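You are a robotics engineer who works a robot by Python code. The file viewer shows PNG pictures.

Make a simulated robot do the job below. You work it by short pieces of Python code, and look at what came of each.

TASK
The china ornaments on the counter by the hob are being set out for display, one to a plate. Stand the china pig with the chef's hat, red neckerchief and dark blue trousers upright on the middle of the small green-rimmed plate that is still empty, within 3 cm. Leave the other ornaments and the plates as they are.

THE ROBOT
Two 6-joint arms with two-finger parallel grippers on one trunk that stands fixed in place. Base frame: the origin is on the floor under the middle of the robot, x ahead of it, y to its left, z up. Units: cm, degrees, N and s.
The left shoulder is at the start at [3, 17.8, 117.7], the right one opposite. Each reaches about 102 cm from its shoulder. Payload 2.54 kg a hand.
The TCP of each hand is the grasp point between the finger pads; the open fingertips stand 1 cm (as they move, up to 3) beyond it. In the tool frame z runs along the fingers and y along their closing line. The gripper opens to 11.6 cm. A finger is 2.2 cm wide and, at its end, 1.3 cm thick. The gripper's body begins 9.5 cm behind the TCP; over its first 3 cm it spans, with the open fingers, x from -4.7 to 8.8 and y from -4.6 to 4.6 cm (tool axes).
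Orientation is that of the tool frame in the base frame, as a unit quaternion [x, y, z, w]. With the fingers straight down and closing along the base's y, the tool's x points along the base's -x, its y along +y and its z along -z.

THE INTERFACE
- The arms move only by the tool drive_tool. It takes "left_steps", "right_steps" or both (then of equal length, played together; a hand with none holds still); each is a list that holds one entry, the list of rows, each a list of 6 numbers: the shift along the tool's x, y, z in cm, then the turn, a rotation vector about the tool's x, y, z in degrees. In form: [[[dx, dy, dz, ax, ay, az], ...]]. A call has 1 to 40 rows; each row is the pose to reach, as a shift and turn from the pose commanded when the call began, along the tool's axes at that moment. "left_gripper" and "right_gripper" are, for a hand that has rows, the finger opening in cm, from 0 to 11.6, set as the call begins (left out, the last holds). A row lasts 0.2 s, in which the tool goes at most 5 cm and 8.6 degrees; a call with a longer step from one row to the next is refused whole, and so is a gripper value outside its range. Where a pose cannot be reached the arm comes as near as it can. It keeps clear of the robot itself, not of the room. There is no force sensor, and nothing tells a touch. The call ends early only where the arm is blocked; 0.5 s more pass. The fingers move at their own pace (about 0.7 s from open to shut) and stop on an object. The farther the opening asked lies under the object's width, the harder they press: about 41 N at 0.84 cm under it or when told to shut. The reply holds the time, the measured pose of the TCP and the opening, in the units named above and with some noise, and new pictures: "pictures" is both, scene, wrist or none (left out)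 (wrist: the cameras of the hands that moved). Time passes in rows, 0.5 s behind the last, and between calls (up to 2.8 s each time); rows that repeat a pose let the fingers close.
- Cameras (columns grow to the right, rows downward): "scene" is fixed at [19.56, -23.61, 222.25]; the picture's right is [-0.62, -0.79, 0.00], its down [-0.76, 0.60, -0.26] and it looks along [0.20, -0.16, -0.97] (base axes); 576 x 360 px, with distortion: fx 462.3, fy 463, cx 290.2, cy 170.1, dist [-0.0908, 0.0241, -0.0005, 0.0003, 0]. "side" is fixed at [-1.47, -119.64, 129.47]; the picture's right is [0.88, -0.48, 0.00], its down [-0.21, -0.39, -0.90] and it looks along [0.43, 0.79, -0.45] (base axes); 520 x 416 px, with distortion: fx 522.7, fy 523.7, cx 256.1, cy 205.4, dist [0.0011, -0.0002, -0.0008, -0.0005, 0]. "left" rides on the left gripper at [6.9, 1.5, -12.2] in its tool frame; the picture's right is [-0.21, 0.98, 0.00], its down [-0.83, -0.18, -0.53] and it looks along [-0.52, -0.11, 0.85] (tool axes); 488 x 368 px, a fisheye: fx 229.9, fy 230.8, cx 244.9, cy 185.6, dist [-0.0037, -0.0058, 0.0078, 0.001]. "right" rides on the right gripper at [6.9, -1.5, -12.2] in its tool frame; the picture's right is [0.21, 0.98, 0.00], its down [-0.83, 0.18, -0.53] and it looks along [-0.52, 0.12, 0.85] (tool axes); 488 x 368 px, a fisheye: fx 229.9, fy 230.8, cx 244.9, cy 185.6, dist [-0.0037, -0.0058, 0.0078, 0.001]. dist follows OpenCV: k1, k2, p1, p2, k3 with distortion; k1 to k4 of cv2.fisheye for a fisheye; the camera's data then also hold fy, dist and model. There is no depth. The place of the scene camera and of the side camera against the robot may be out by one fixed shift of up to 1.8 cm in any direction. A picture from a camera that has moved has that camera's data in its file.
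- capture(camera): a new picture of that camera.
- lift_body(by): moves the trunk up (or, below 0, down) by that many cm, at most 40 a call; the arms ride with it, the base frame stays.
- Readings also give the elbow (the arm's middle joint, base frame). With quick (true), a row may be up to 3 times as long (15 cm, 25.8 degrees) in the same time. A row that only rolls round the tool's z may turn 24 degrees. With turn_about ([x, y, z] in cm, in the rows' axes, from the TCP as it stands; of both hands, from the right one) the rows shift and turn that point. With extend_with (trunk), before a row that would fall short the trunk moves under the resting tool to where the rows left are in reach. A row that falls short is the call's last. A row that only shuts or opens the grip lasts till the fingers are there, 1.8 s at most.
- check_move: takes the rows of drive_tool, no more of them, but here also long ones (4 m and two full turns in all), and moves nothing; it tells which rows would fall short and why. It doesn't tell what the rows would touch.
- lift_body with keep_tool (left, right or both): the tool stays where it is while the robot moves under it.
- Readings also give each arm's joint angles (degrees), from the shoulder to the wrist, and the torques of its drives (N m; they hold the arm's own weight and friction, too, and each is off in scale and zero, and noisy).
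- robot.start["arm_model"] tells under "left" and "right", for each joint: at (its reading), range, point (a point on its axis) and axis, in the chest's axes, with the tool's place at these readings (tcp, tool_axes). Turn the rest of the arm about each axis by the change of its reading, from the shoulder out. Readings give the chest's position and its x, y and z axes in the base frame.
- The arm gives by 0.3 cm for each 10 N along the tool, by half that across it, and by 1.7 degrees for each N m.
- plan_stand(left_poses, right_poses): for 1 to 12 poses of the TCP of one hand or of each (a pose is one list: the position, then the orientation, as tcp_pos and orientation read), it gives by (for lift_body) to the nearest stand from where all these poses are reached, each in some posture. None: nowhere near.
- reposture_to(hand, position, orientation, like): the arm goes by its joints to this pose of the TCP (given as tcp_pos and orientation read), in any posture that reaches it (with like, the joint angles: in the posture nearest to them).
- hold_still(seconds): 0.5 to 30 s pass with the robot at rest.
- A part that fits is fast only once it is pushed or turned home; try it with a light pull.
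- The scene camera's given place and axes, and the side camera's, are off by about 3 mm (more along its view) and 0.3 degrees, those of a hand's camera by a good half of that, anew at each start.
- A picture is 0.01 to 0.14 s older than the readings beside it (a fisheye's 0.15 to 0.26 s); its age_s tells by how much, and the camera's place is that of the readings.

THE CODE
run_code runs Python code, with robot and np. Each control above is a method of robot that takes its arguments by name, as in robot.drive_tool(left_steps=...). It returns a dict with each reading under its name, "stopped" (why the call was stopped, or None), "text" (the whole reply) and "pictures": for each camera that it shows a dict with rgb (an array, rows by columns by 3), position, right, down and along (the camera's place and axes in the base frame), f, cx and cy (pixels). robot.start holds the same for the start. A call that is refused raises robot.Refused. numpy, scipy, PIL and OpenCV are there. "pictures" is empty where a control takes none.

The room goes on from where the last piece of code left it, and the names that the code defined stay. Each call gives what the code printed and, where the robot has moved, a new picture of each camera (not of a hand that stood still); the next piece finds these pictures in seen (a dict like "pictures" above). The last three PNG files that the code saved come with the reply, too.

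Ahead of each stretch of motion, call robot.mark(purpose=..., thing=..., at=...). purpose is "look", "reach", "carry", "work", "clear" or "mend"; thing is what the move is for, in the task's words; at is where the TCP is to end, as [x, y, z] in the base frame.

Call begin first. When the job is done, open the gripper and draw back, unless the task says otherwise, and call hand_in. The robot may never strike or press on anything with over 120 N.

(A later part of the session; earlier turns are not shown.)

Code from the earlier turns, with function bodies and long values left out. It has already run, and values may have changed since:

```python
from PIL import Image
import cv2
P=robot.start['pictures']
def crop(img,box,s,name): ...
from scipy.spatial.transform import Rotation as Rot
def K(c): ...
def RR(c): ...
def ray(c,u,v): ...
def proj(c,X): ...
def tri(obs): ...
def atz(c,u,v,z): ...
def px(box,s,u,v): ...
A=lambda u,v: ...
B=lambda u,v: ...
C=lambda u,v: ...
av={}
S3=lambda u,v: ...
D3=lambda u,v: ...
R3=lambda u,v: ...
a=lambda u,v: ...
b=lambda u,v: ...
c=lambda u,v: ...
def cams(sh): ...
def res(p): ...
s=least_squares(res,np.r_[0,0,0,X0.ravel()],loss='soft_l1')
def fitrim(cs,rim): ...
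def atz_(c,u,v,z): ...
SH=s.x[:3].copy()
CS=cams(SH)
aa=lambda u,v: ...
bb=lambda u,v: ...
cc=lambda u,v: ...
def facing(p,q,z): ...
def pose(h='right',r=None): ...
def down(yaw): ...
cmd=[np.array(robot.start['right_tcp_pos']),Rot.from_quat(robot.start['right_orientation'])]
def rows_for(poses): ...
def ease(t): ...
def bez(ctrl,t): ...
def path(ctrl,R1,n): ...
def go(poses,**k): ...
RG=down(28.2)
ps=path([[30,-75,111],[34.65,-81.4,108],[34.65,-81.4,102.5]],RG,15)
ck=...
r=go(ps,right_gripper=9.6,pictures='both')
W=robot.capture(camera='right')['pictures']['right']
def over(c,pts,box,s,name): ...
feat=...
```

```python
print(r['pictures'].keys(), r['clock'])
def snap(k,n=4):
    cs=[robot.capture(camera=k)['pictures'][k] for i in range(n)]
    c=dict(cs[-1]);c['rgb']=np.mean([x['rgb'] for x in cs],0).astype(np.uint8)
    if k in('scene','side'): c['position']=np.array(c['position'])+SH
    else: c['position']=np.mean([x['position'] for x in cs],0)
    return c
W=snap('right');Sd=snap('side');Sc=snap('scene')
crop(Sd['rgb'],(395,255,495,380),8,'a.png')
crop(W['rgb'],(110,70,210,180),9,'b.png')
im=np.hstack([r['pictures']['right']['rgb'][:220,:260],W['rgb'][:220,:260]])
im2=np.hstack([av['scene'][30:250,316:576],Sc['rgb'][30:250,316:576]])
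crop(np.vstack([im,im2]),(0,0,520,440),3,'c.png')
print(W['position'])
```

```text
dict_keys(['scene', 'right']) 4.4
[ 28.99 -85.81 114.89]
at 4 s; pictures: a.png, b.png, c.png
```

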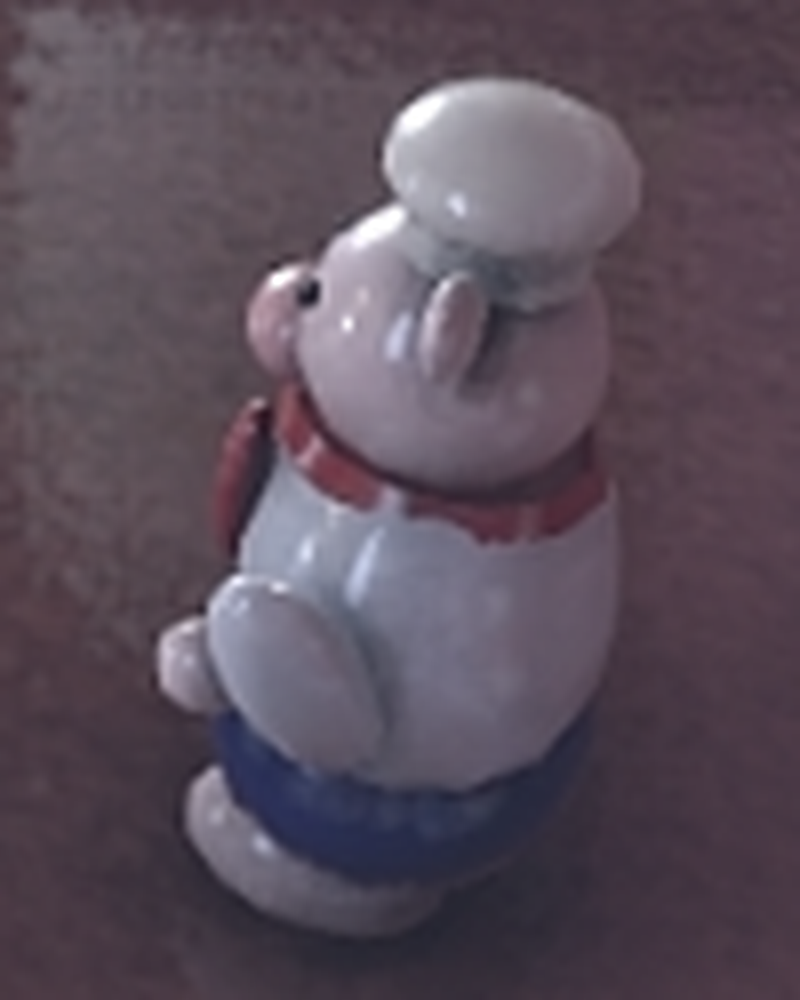

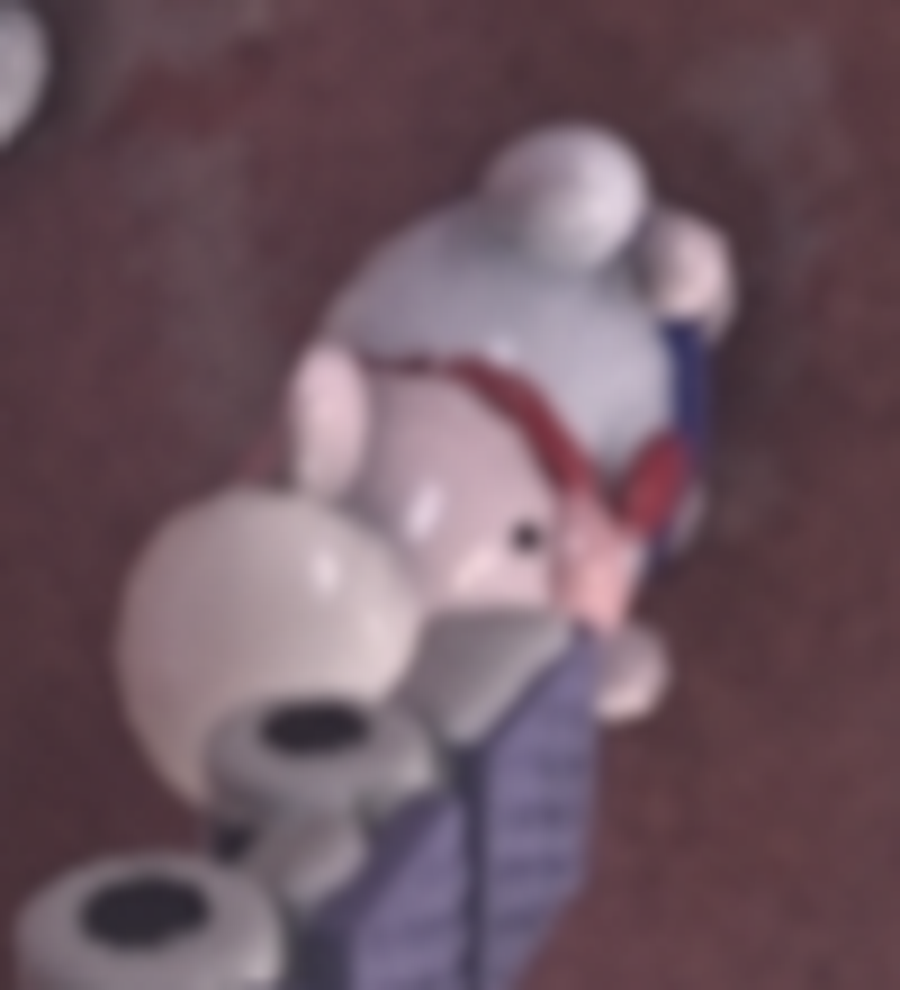

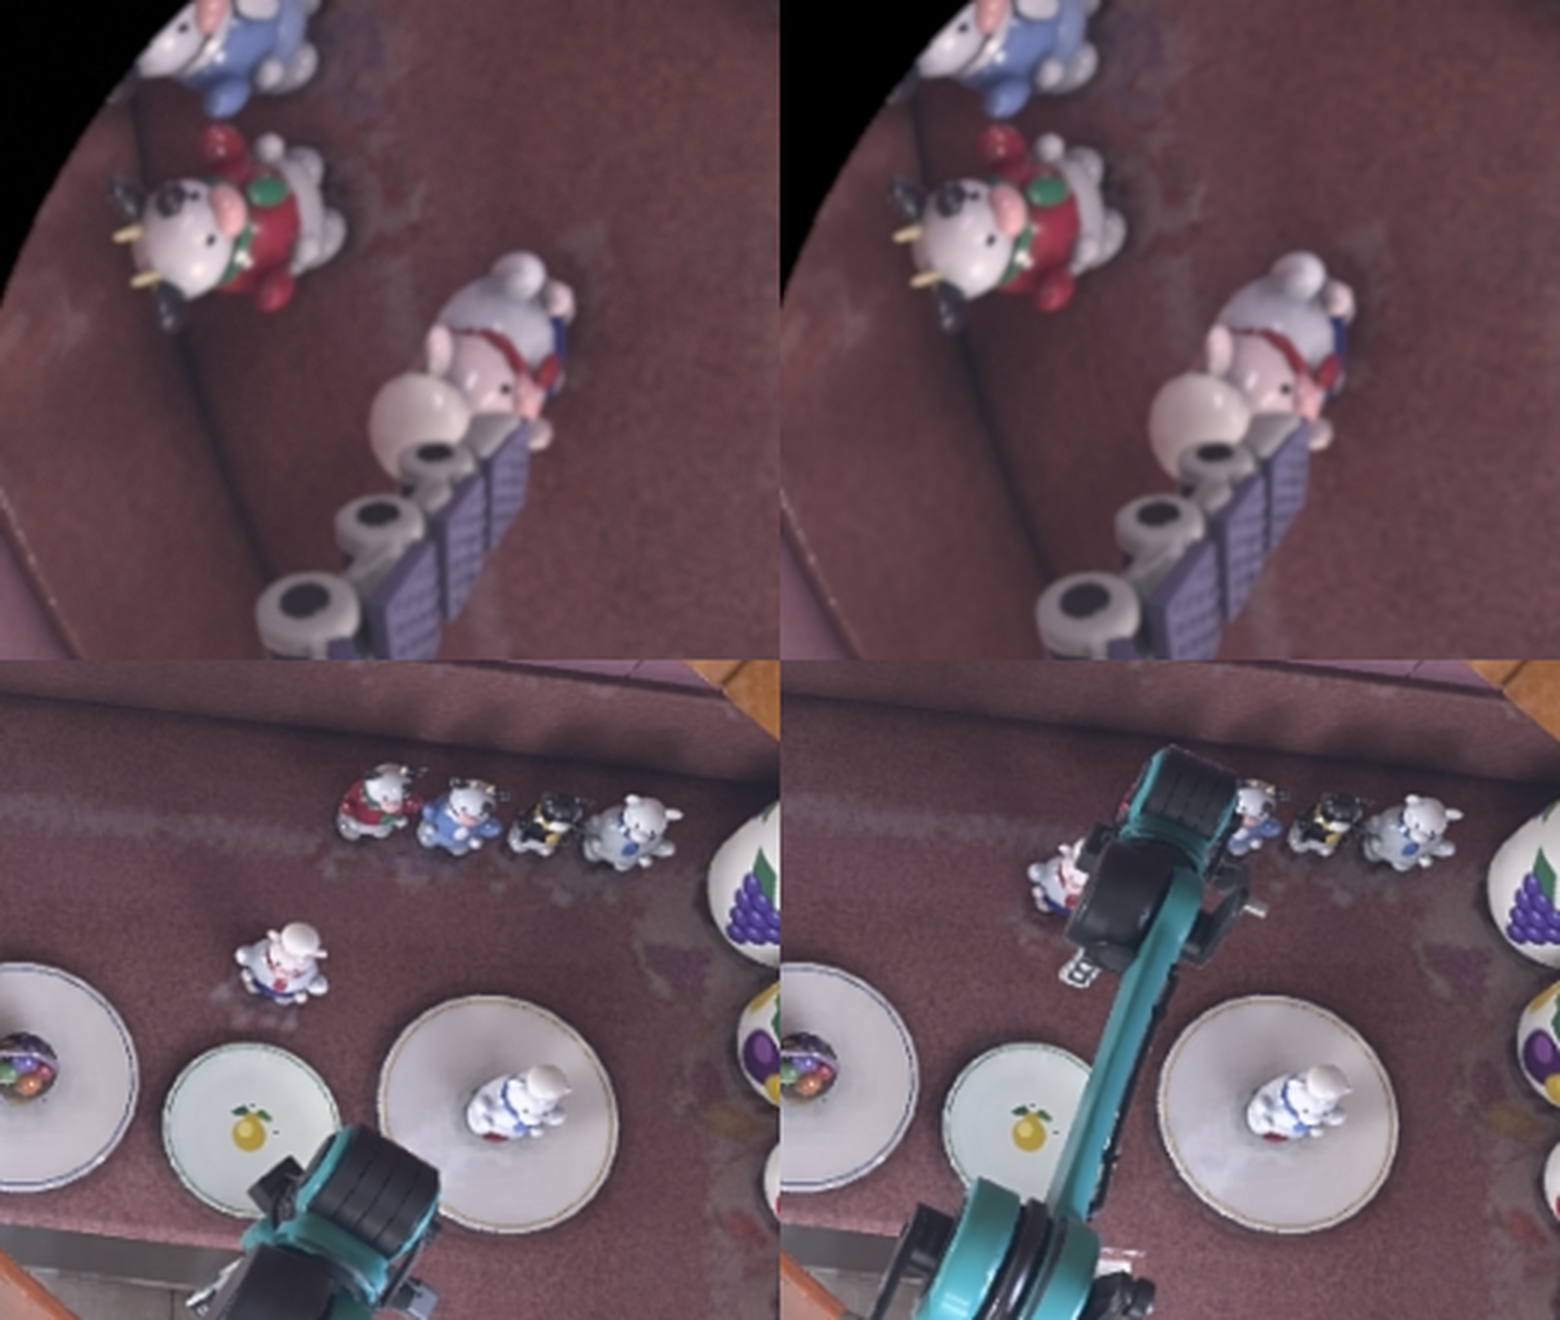

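```python
bb=lambda u,v:(Sd,*px((395,255),8,u,v)); cc=lambda u,v:(W,*px((110,70),9,u,v))
new={}
for n,o in dict(hat=[bb(512,168),cc(268,650)],knot=[bb(240,478),cc(657,482)],eye=[bb(307,291),cc(526,537)],armtip=[bb(255,620),cc(575,195)],hand=[bb(200,664),cc(688,265)],ear=[bb(455,315),cc(330,405)]).items():
    new[n]=tri(o);print(n,new[n])
h1=atz(*cc(688,265),88.83);h2=atz(*cc(622,672),88.83);d=h2-h1;print(h1,h2,np.linalg.norm(d),np.degrees(np.arctan2(d[1],d[0])))
old=np.array(feat[:5]);nw=np.array([new[k][0] for k in('hat','knot','eye','armtip','hand')])
print(nw-old)
o=old[:,:2]-old[:,:2].mean(0);n_=nw[:,:2]-nw[:,:2].mean(0)
print(np.degrees(np.arctan2((o[:,0]*n_[:,1]-o[:,1]*n_[:,0]).sum(),(o*n_).sum())))
# red cow
w3=lambda u,v:(W,*px((0,0),3,u-780,v)); s5=lambda u,v:(CS['scene'],*px((360,50),5,u,v))
print('cow nose',tri([w3(1007,210),s5(431,144)]),'knot',tri([w3(1046,190),s5(424,166)]),'arm',tri([w3(1056,293),s5(357,152)]))
crop(Sd['rgb'],(300,90,480,260),6,'a.png')
for dy in(-4.8,4.8):
  for dz in (0,1,2,3):
    print(dy,dz,(proj(Sd,np.array(r['right_tcp_pos'])+RG.apply([0,dy,dz]))[0]-[300,90]+.5)*6)
```

```text
hat (array([ 40.48, -88.51,  96.57]), [0.01, 0.01])
knot (array([ 38.98, -86.29,  90.41]), [0.05, 0.05])
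eye (array([ 38.81, -87.01,  94.22]), [0.08, 0.08])
armtip (array([ 36.39, -89.14,  90.97]), [0.12, 0.12])
hand (array([ 36.99, -87.74,  88.89]), [0.0, 0.0])
ear (array([ 38.46, -89.52,  95.48]), [0.07, 0.07])
[ 37.01 -87.75  88.83] [ 42.26 -85.18  88.83] 5.845288701167801 26.082848656489926
[[ 5.8  -7.08  0.14]
 [ 5.9  -7.05 -0.04]
 [ 5.98 -7.04  0.18]
 [ 5.88 -7.12  0.25]
 [ 6.02 -7.03  0.06]]
-0.40314935894993137
cow nose (array([ 39.87, -99.82,  93.83]), [0.0, 0.0]) knot (array([ 39.43, -99.93,  91.45]), [0.07, 0.07]) arm (array([ 42.78, -97.43,  91.25]), [0.14, 0.14])
-4.8 0 [722.11149601 796.90727307]
-4.8 1 [714.11798248 847.30061455]
-4.8 2 [706.25319304 896.87949076]
-4.8 3 [698.51403058 945.66356697]
4.8 0 [217.91288827 665.17469539]
4.8 1 [214.32738861 712.59997976]
4.8 2 [210.79477638 759.31837458]
4.8 3 [207.31388499 805.34563374]
at 4 s; pictures: a.png
```

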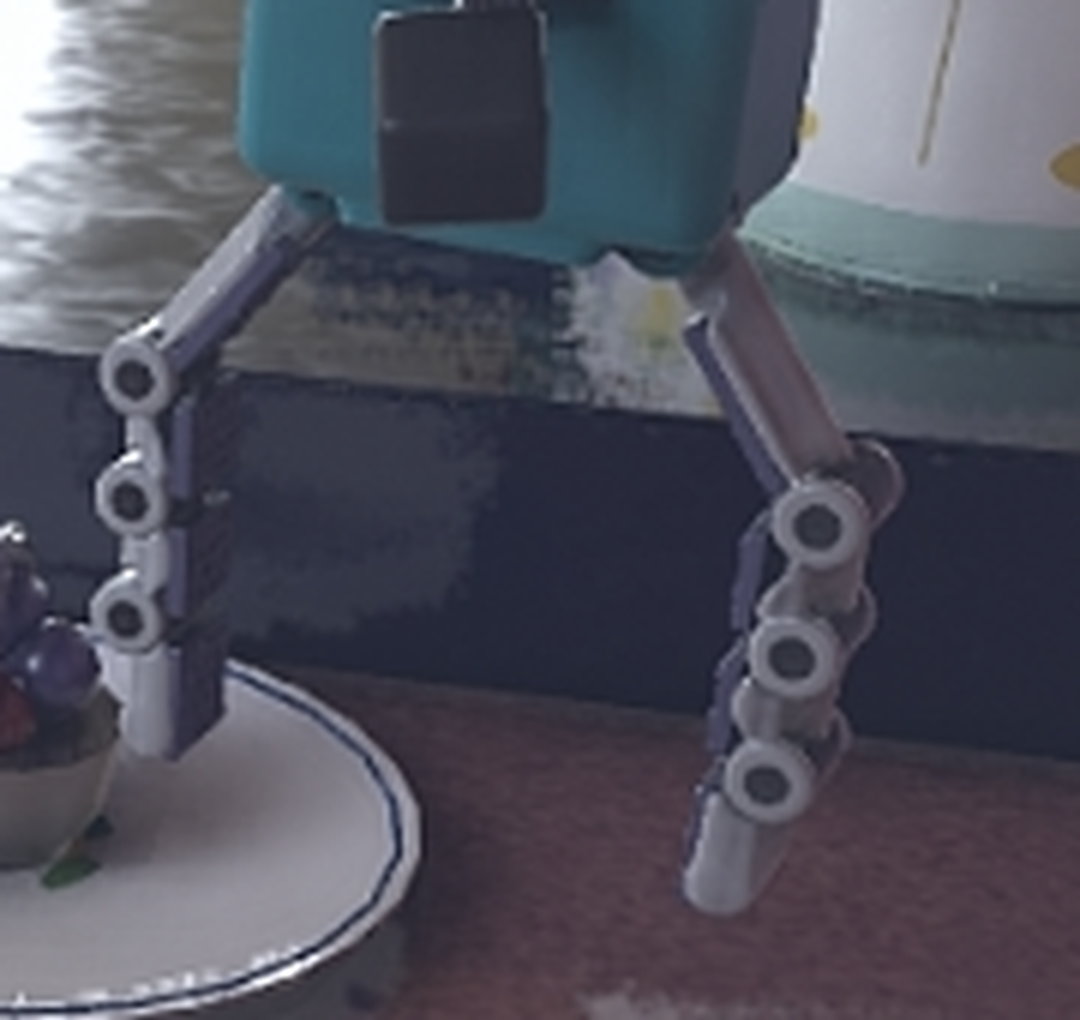

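```python
cmd[0]=np.array([34.37,-81.24,102.67]);cmd[1]=Rot.from_quat(r['right_orientation'])
RG=down(27.5)
G=np.array([40.47,-88.40,89.8])
ps=path([[39.5,-87.2,103],[G[0],G[1],102.5],[G[0],G[1],100.5]],RG,6)
print(robot.check_move(right_steps=[[[float(x) for x in q] for q in rows_for(ps+[(G,RG)])]])['text'])
robot.mark(purpose='reach',thing="china pig with the chef's hat",at=G.tolist())
r=go(ps,right_gripper=8.4)
W=snap('right');Sd=snap('side')
feat=[new[k][0] for k in new]
over(W,feat,(140,80,380,280),4,'a.png')
over(Sd,feat,(340,150,520,390),4,'b.png')
```

```text
right hand would fall short: row 4, 5, 6, 7 (row 4: the arm is stretched; short by 0.9 cm and 0.0 degrees; no clear posture reaches the last pose from here; it does with the tool turned by [-27.0, -14.0, 0.0] degrees about the base axes; with extend_with the robot looks for a place from which the rows are in reach)
None [38.95, -86.66, 102.62] [-0.238, 0.971, 0.002, 0.001] 8.41 [62.6, 81.8, 0.0, 82.4, 0.3, 90.0, -90.1] [-0.12, -24.67, -0.53, -17.77, 0.07, -0.03, 0.06] [19.1, -48.64, 123.41]
at 6 s; pictures: scene, right, side, a.png, b.png
```

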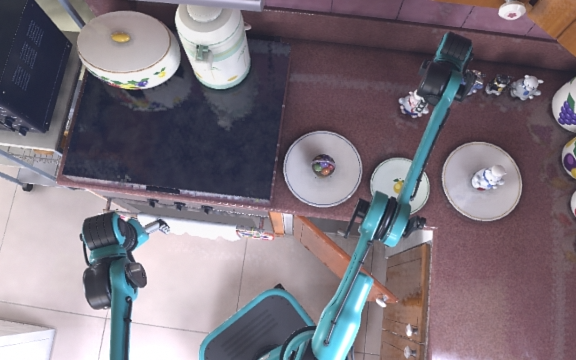

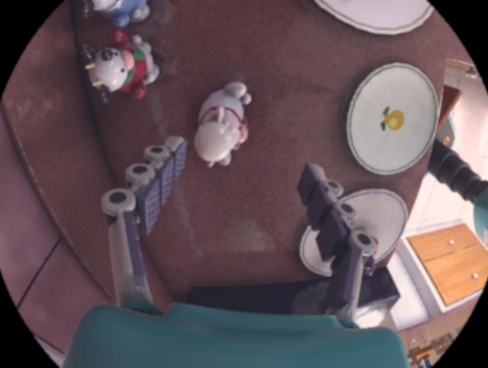

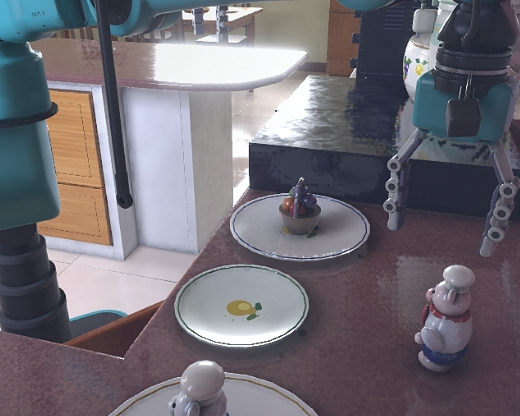

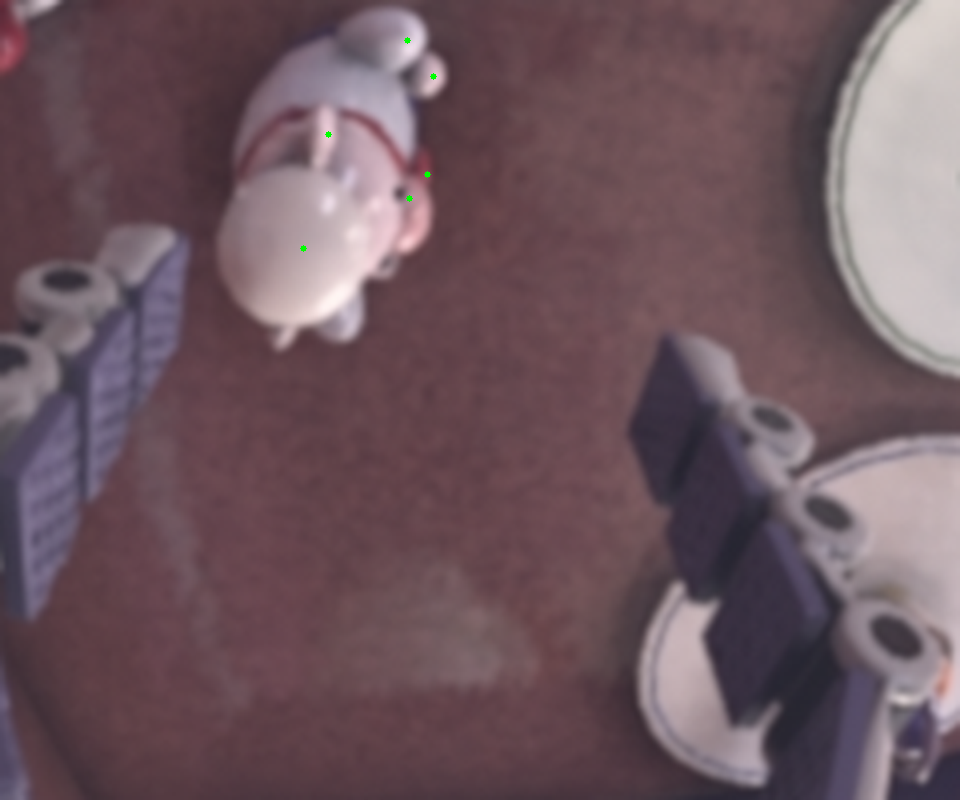

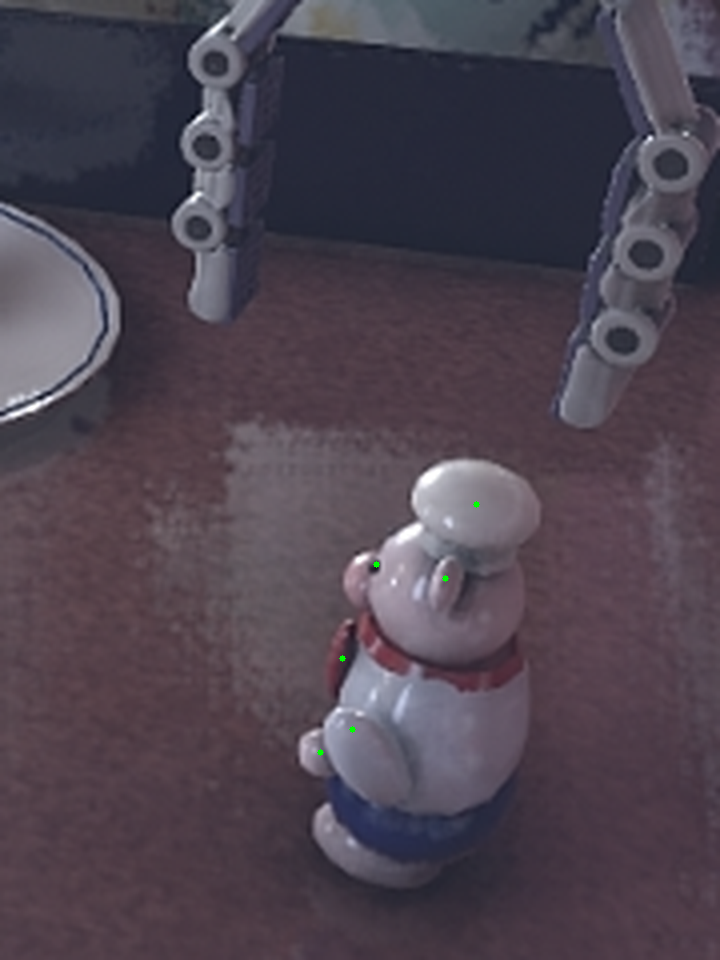

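```python
print(r['text'])
print(robot.check_move(right_steps=[[[0,0,0,0,0,0]]])['text'])
cmd[0]=np.array(r['right_tcp_pos']);cmd[1]=Rot.from_quat(r['right_orientation'])
def lean(th,yaw=27.5):
    ax=-np.array([np.cos(np.radians(yaw)),np.sin(np.radians(yaw)),0])
    return Rot.from_rotvec(ax*th,degrees=True)*down(yaw)
G=np.array([40.42,-88.47,89.8])
def chk(poses): return robot.check_move(right_steps=[[[float(x) for x in q] for q in rows_for(poses)]])['text']
for th in(4,5,6,7,8,10):
    Rt=lean(th);z=Rt.apply([0,0,1])
    print(th,z.round(3),chk([(G-11*z,Rt),(G-6*z,Rt),(G,Rt)]))
    print('   ',robot.plan_stand(right_poses=[[*map(float,G),*map(float,Rt.as_quat())]])['text'])
```

```text
clock: 5.8
left_tcp_pos: [50.37, -2.39, 109.66]
left_orientation: [0.0, 1.0, 0.001, -0.001]
left_grip_width: 11.61
left_joint angles: [-22.9, 21.6, 0.0, 120.6, 0.1, 89.9, 22.9]
left_joint torques: [-0.01, -13.15, 0.28, -12.59, -0.31, 0.3, 0.03]
left_elbow: [14.76, 12.97, 151.02]
right_tcp_pos: [38.95, -86.66, 102.62]
right_orientation: [-0.238, 0.971, 0.002, 0.001]
right_grip_width: 8.41
right_joint angles: [62.6, 81.8, 0.0, 82.4, 0.3, 90.0, -90.1]
right_joint torques: [-0.12, -24.67, -0.53, -17.77, 0.07, -0.03, 0.06]
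right_elbow: [19.1, -48.64, 123.41]
right hand out of reach, approached as far as the arm can: row 4 (row 4: the arm is stretched; short by 0.8 cm and 0.0 degrees)
right joints allow a turn about the tool's z of: [260.0, -80.0]
trunk travel left (down, up): [-22.5, 31.5]
chest position: [0.29, -0.27, 118.03]
chest axes: [[1.0, 0.0, -0.0024], [0.0, 1.0, 0.0025], [0.0024, -0.0025, 1.0]]
every row is in reach
4 [ 0.032 -0.062 -0.998] right hand would fall short: row 3 (row 3: joint 2 at its end (1 is at the shoulder); short by 2.1 cm and 0.0 degrees; the last pose is in reach with the trunk moved by -5.0 cm; with extend_with the robot looks for a place from which the rows are in reach)
    by: None
5 [ 0.04  -0.077 -0.996] right hand would fall short: row 3 (row 3: joint 2 at its end (1 is at the shoulder); short by 0.9 cm and 0.0 degrees; the last pose is in reach with the trunk moved by -5.0 cm; with extend_with the robot looks for a place from which the rows are in reach)
    by: None
6 [ 0.048 -0.093 -0.995] every row is in reach
    by: None
7 [ 0.056 -0.108 -0.993] every row is in reach
    by: None
8 [ 0.064 -0.123 -0.99 ] every row is in reach
    by: None
10 [ 0.08  -0.154 -0.985] every row is in reach
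    by: None
at 6 s; pictures: scene, side
```

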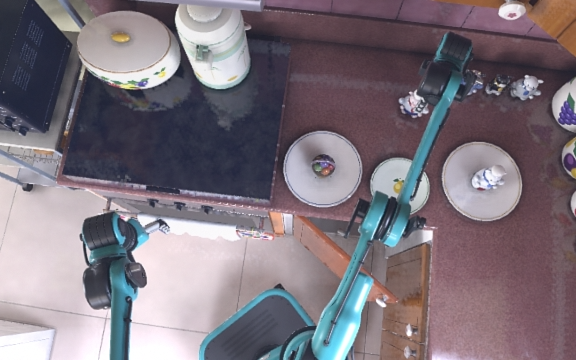

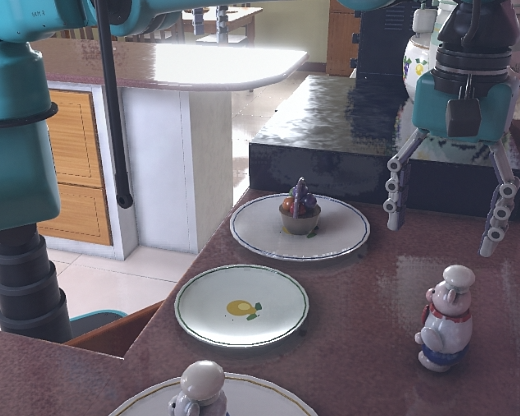

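```python
RG=lean(6.5);zt=RG.apply([0,0,1])
ps=path([G-11*zt,G-7.5*zt],RG,5)
t=chk(ps+[(G,RG)]);print(t)
if t.startswith('every'):
    robot.mark(purpose='reach',thing="china pig with the chef's hat",at=G.tolist())
    r=go(ps);print(ps[-1][0],RG.as_quat())
    W=snap('right');Sd=snap('side')
    over(W,feat,(140,80,380,280),4,'a.png')
    over(Sd,feat,(340,150,520,390),4,'b.png')
    print([ (RG.inv().apply(f-np.array(r['right_tcp_pos']))).round(2) for f in feat])
```

```text
every row is in reach
None [40.12, -87.53, 97.16] [-0.237, 0.97, -0.058, 0.013] 8.41 [62.0, 72.0, 0.0, 101.4, -0.1, 83.0, -89.5] [-0.84, -23.91, -0.5, -18.53, -0.07, -0.23, 0.09] [18.82, -47.59, 128.77]
[ 40.0279643  -87.71690642  97.25178892] [-0.23730362  0.96977983 -0.05506809  0.01347508]
[array([ 0.13, -0.96,  0.7 ]), array([0.44, 2.38, 6.52]), array([0.92, 1.39, 2.8 ]), array([4.05, 0.99, 6.12]), array([2.87, 2.19, 8.07]), array([ 2.39, -0.8 ,  1.78])]
at 7 s; pictures: scene, right, side, a.png, b.png
```

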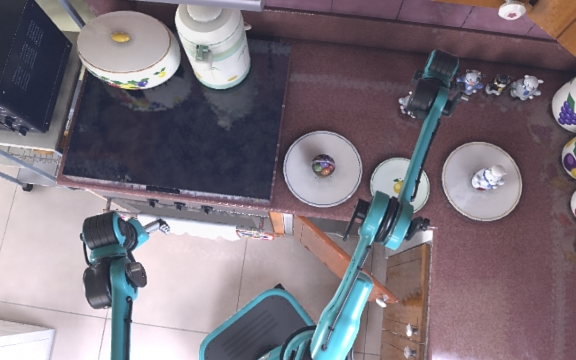

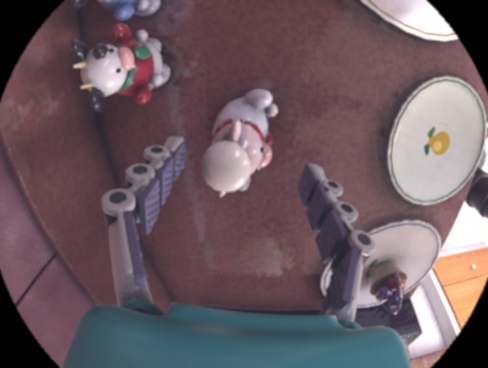

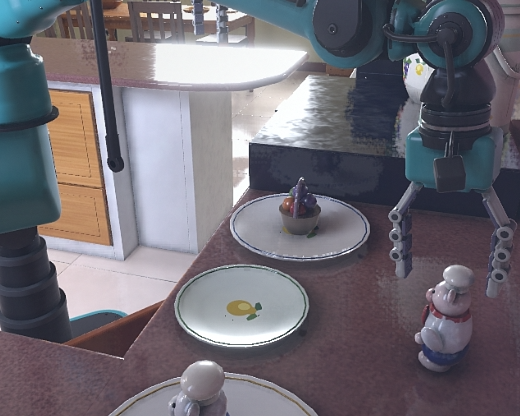

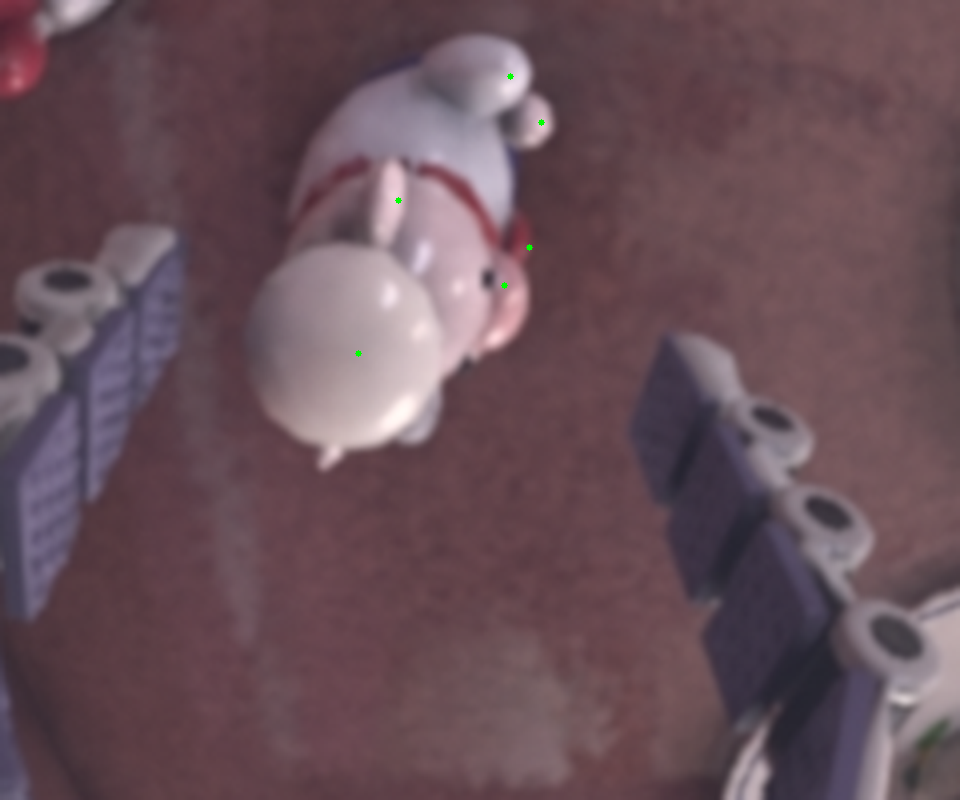

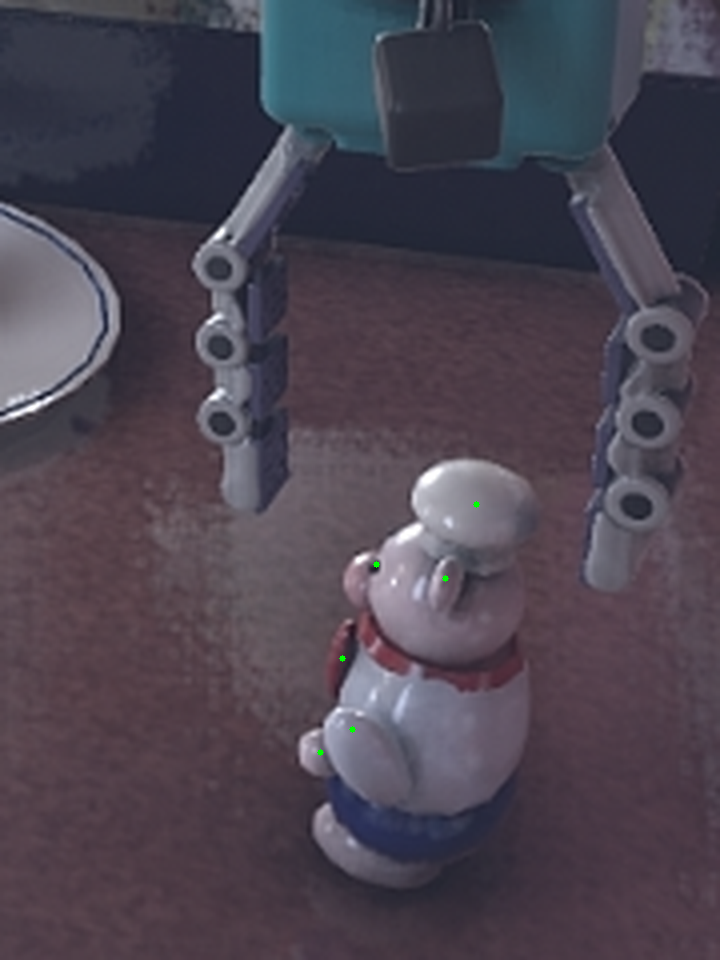

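```python
cmd[0]=np.array(r['right_tcp_pos']);cmd[1]=Rot.from_quat(r['right_orientation'])
RG=cmd[1]
G=cmd[0]+RG.apply([0.25,-0.2,7.4])
ps=path([cmd[0]+RG.apply([0.25,-0.2,3]),G],RG,6)
t=chk(ps);print(t,G)
if t.startswith('every'):
    r=go(ps)
    W=snap('right');Sd=snap('side')
    over(W,feat,(140,100,380,330),4,'a.png')
    crop(Sd['rgb'],(380,210,520,390),6,'b.png')
```

```text
every row is in reach [ 40.37958543 -88.60802943  89.83654672]
None [40.28, -88.68, 90.05] [-0.237, 0.97, -0.058, 0.013] 8.41 [62.3, 81.9, 0.0, 103.9, -0.1, 83.0, -89.8] [-0.4, -24.49, -0.54, -18.16, 0.0, -0.15, 0.05] [19.53, -48.9, 122.53]
at 9 s; pictures: scene, right, side, a.png, b.png
```

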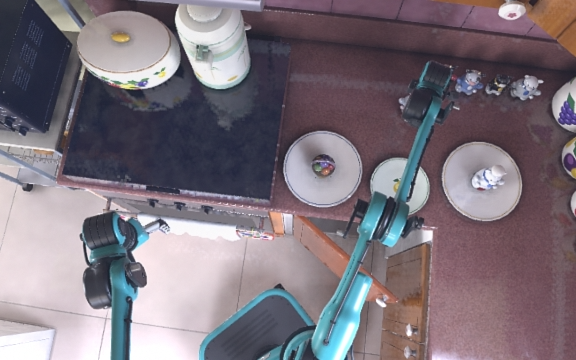

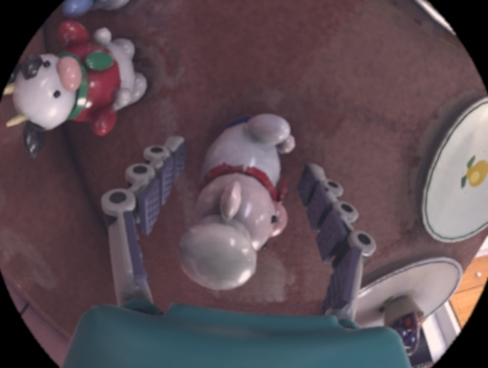

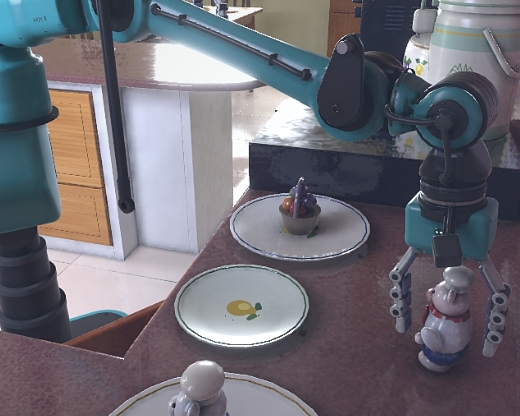

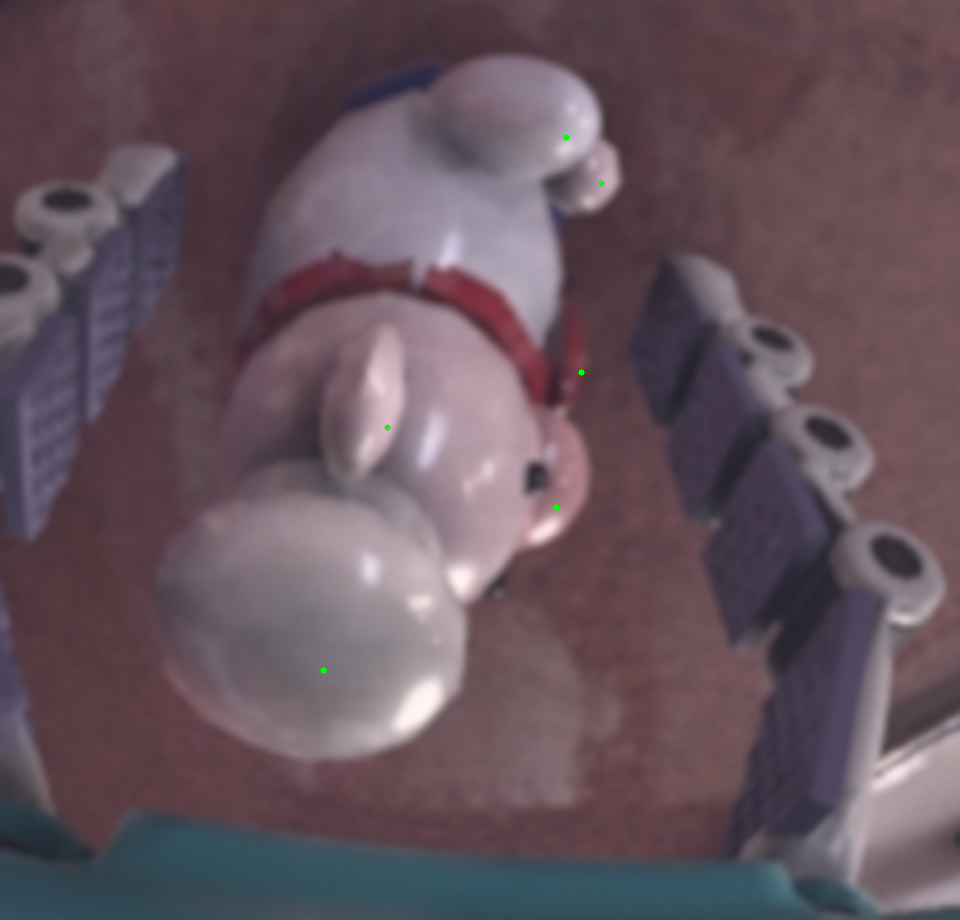

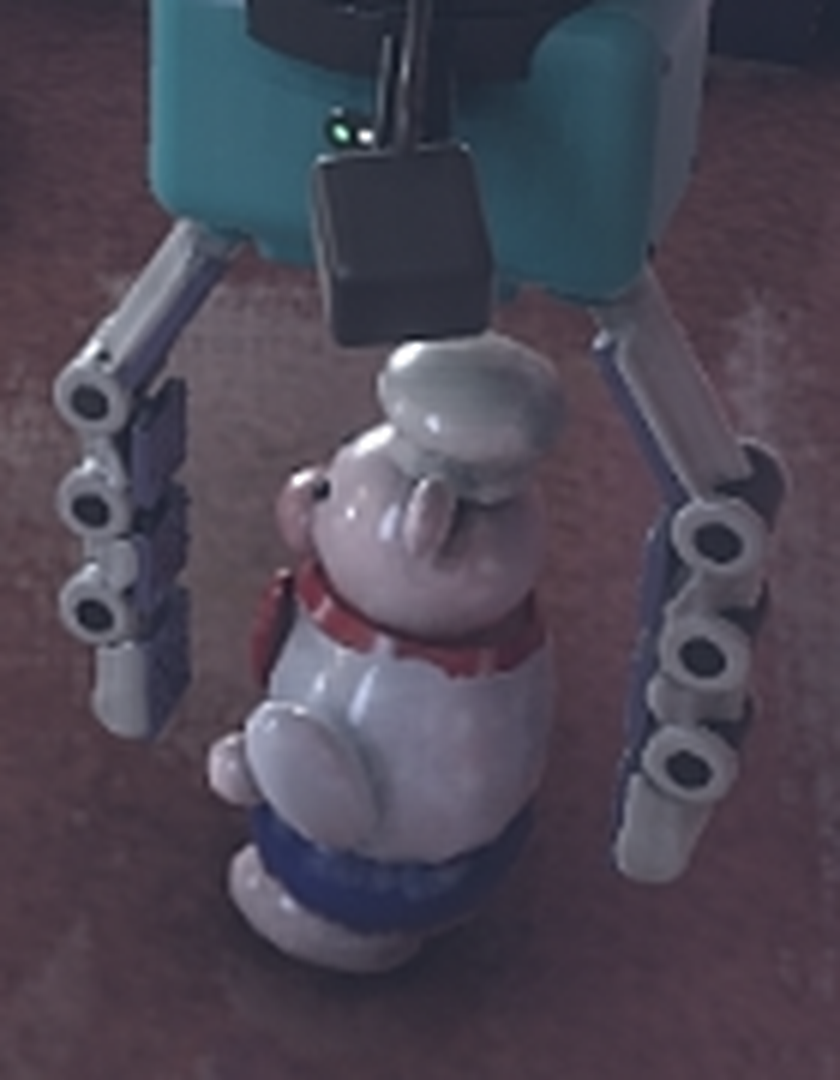

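```python
Sd0,W0=Sd,W
r=go([(cmd[0],cmd[1])]*2,right_gripper=4.7)
W=snap('right');Sd=snap('side')
over(W,feat,(140,100,380,330),4,'a.png')
over(Sd,feat,(380,210,520,390),6,'b.png')
```

```text
None [40.26, -88.53, 89.85] [-0.238, 0.97, -0.056, 0.013] 7.02 [62.2, 82.0, 0.0, 103.7, -0.1, 83.2, -89.7] [-1.01, -24.06, -0.41, -17.36, 0.07, 0.06, 0.05] [19.53, -48.9, 122.53]
at 10 s; pictures: scene, right, side, a.png, b.png
```

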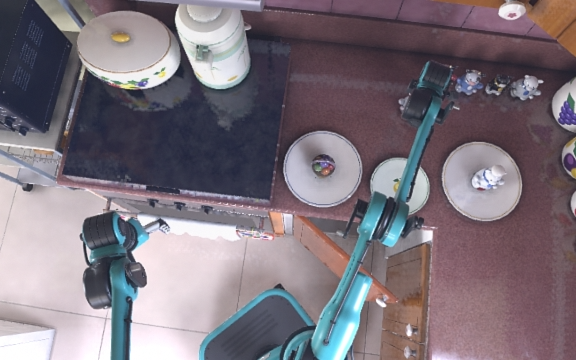

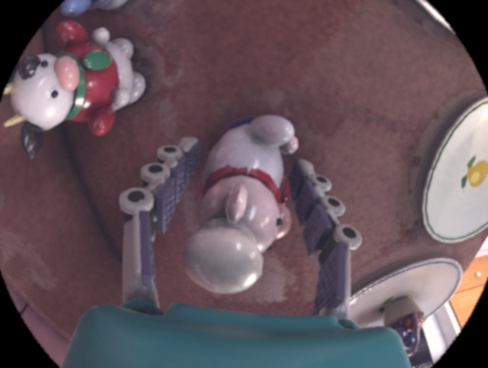

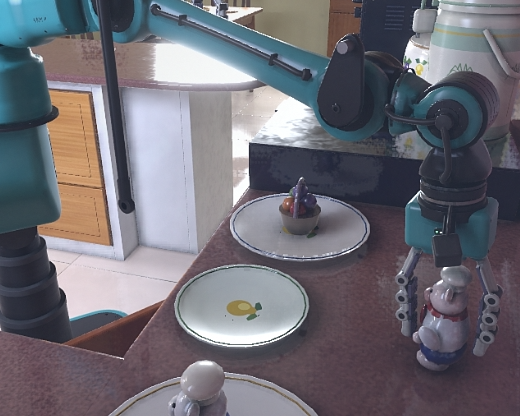

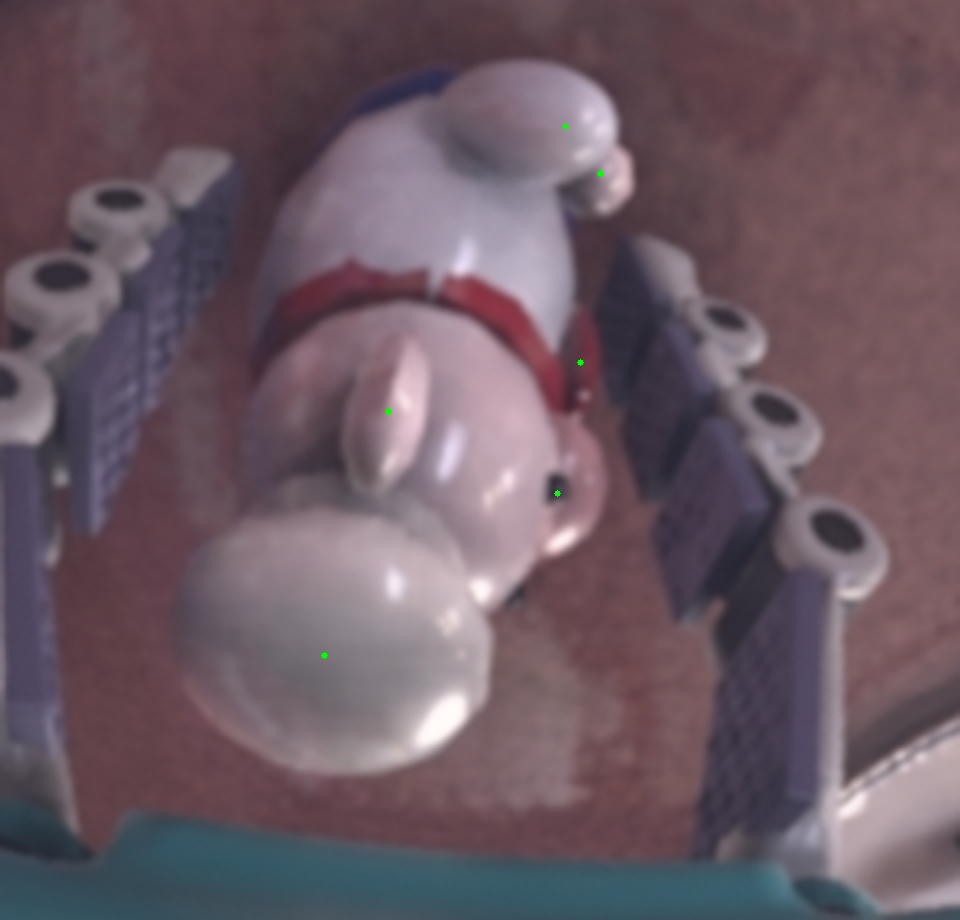

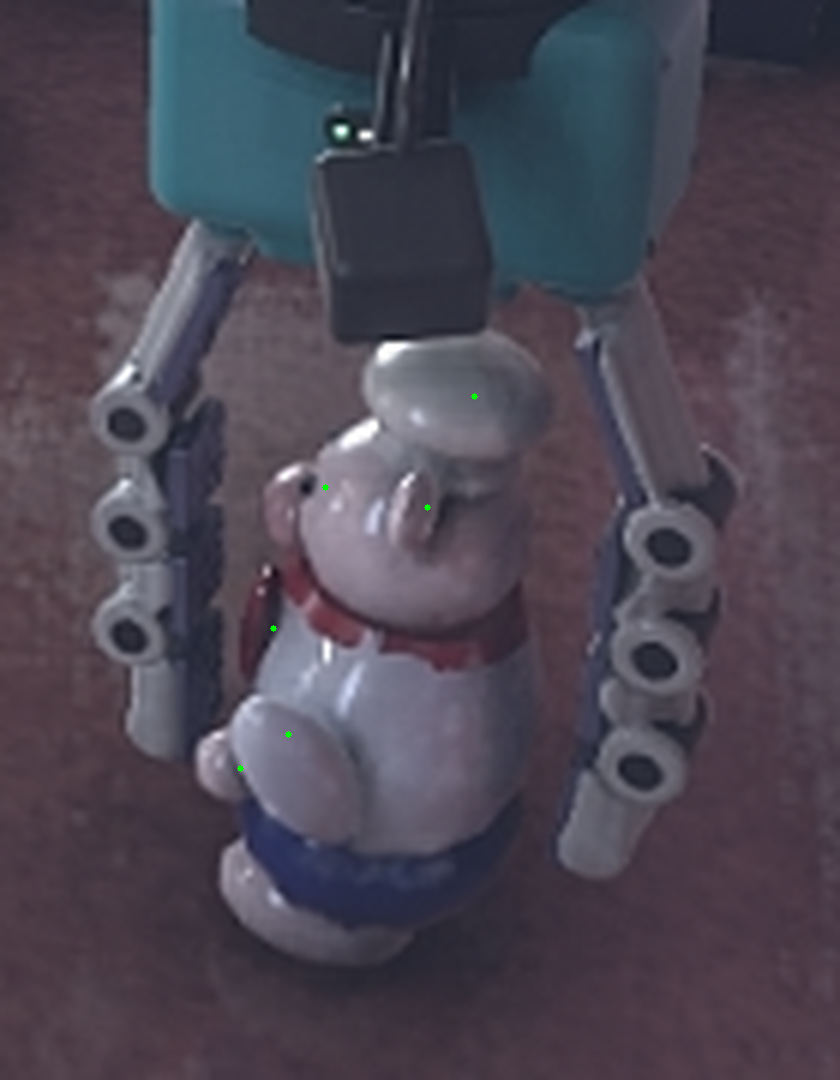

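```python
print(r['text'])
q=robot.capture(camera='right');print(q['text'],q.keys())
# counter height from hob foot and plate floor height from the lemon print, with the close hand views
print(tri([(P['right'],*C(652,491)[1:]),(W0,476,174),(CS['side'],*B(318,311)[1:])]))
for z in (84,84.5,85):
    print(z,atz(Sd0,*px((380,210),6,345,972),z),atz(CS['side'],*px((0,0),3,750,562),z))
crop(np.hstack([Sd0['rgb'][255:385,385:515],Sd['rgb'][255:385,385:515]]),(0,0,260,130),7,'a.png')
```

```text
clock: 9.6
left_tcp_pos: [50.38, -2.44, 109.7]
left_orientation: [0.0, 1.0, 0.001, -0.001]
left_grip_width: 11.61
left_joint angles: [-22.9, 21.1, 0.0, 119.5, 0.0, 89.9, 22.9]
left_joint torques: [0.09, -12.74, 0.34, -12.54, -0.29, 0.26, -0.01]
left_elbow: [14.7, 13.33, 150.68]
right_tcp_pos: [40.26, -88.53, 89.85]
right_orientation: [-0.238, 0.97, -0.056, 0.013]
right_grip_width: 7.02
right_joint angles: [62.2, 82.0, 0.0, 103.7, -0.1, 83.2, -89.7]
right_joint torques: [-1.01, -24.06, -0.41, -17.36, 0.07, 0.06, 0.05]
right_elbow: [19.53, -48.9, 122.53]
right joints allow a turn about the tool's z of: [260.0, -80.0]
trunk travel left (down, up): [-22.5, 31.5]
chest position: [0.34, -0.33, 117.41]
chest axes: [[1.0, 0.0, -0.0025], [0.0, 1.0, 0.0027], [0.0025, -0.0027, 1.0]]
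taken dict_keys(['stopped', 'text', 'taken', 'pictures'])
(array([ 24.02, -68.52,  84.64]), [0.09, 0.26, 0.29])
84 [ 39.23 -89.21  84.  ] [ 44.54 -32.85  84.  ]
84.5 [ 38.78 -89.55  84.5 ] [ 44.02 -33.82  84.5 ]
85 [ 38.32 -89.89  85.  ] [ 43.51 -34.8   85.  ]
at 10 s; pictures: a.png
```

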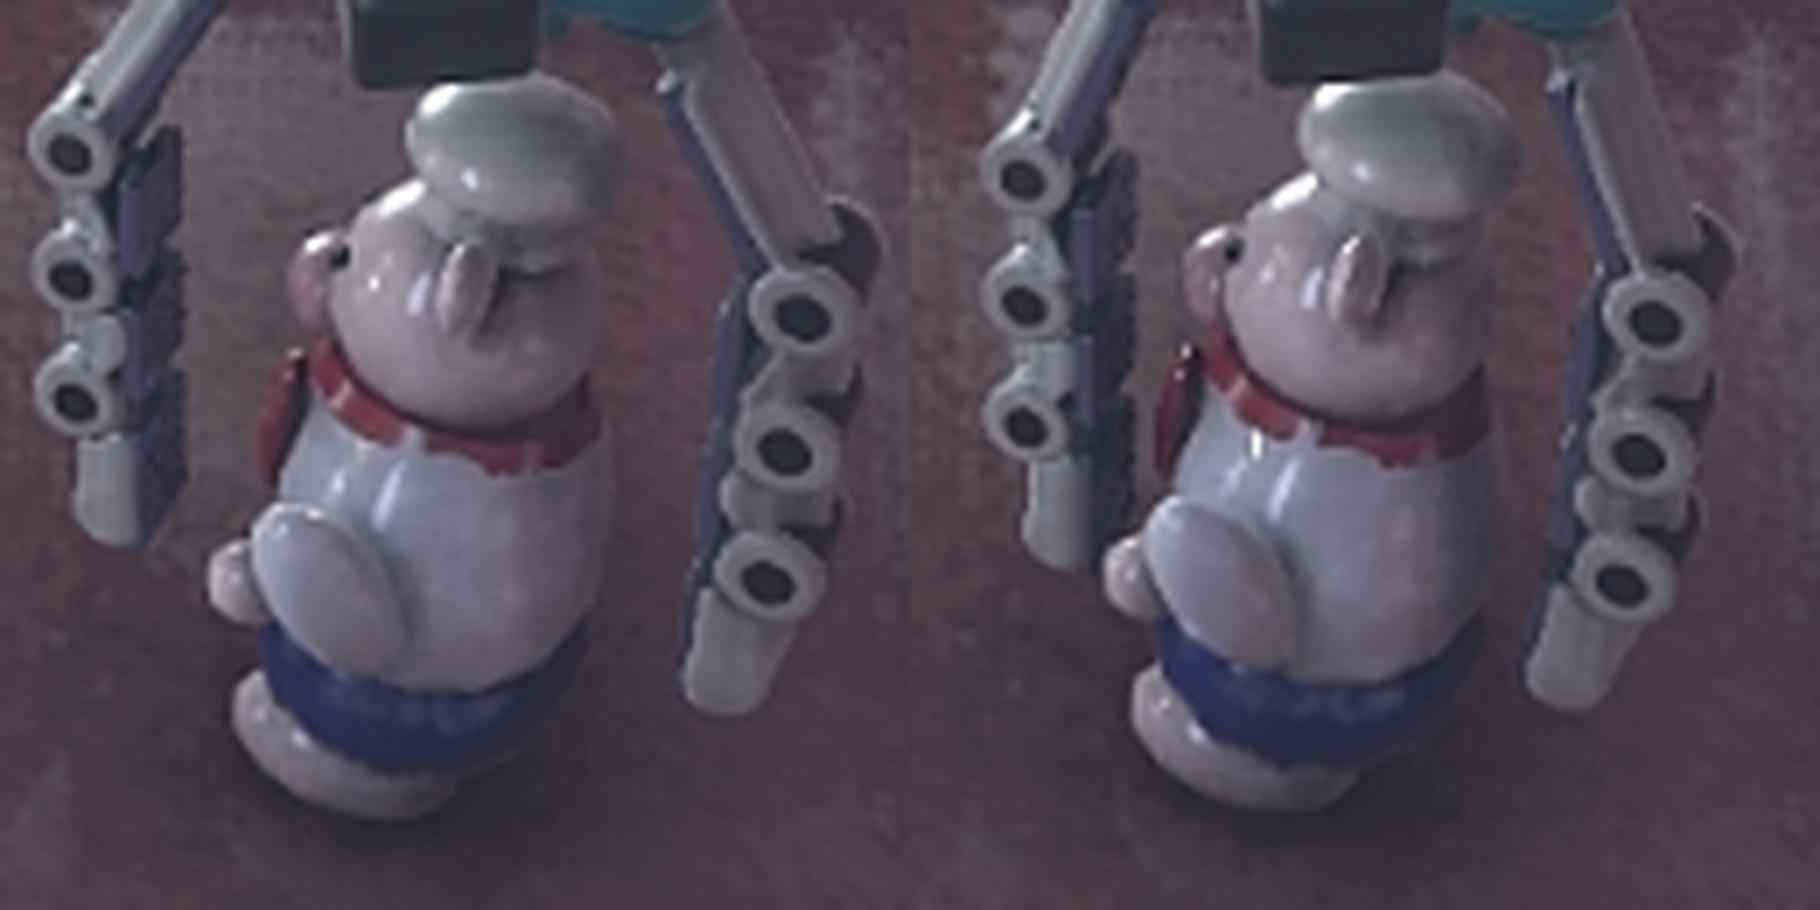

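```python
Sd1,W1=Sd,W
Gm=np.array([40.28,-88.6,89.9])   # measured TCP at the grasp
robot.mark(purpose='carry',thing="china pig with the chef's hat",at=[23.95,-68.8,90.4])
ps=path([G+[0,0,1.5],G+[-0.3,0.4,2.8]],RG,4)
r=go(ps)
W=snap('right');Sd=snap('side')
crop(np.hstack([Sd1['rgb'][225:385,385:515],Sd['rgb'][225:385,385:515]]),(0,0,260,160),6,'a.png')
crop(np.hstack([W1['rgb'][100:310,140:350],W['rgb'][100:310,140:350]]),(0,0,420,210),4,'b.png')
```

```text
None [40.04, -88.32, 92.61] [-0.237, 0.97, -0.057, 0.013] 7.02 [62.3, 77.6, 0.0, 103.5, -0.1, 83.1, -89.8] [-0.62, -25.16, -0.54, -18.07, 0.0, -0.22, 0.08] [18.94, -48.59, 125.16]
at 11 s; pictures: scene, right, side, a.png, b.png
```

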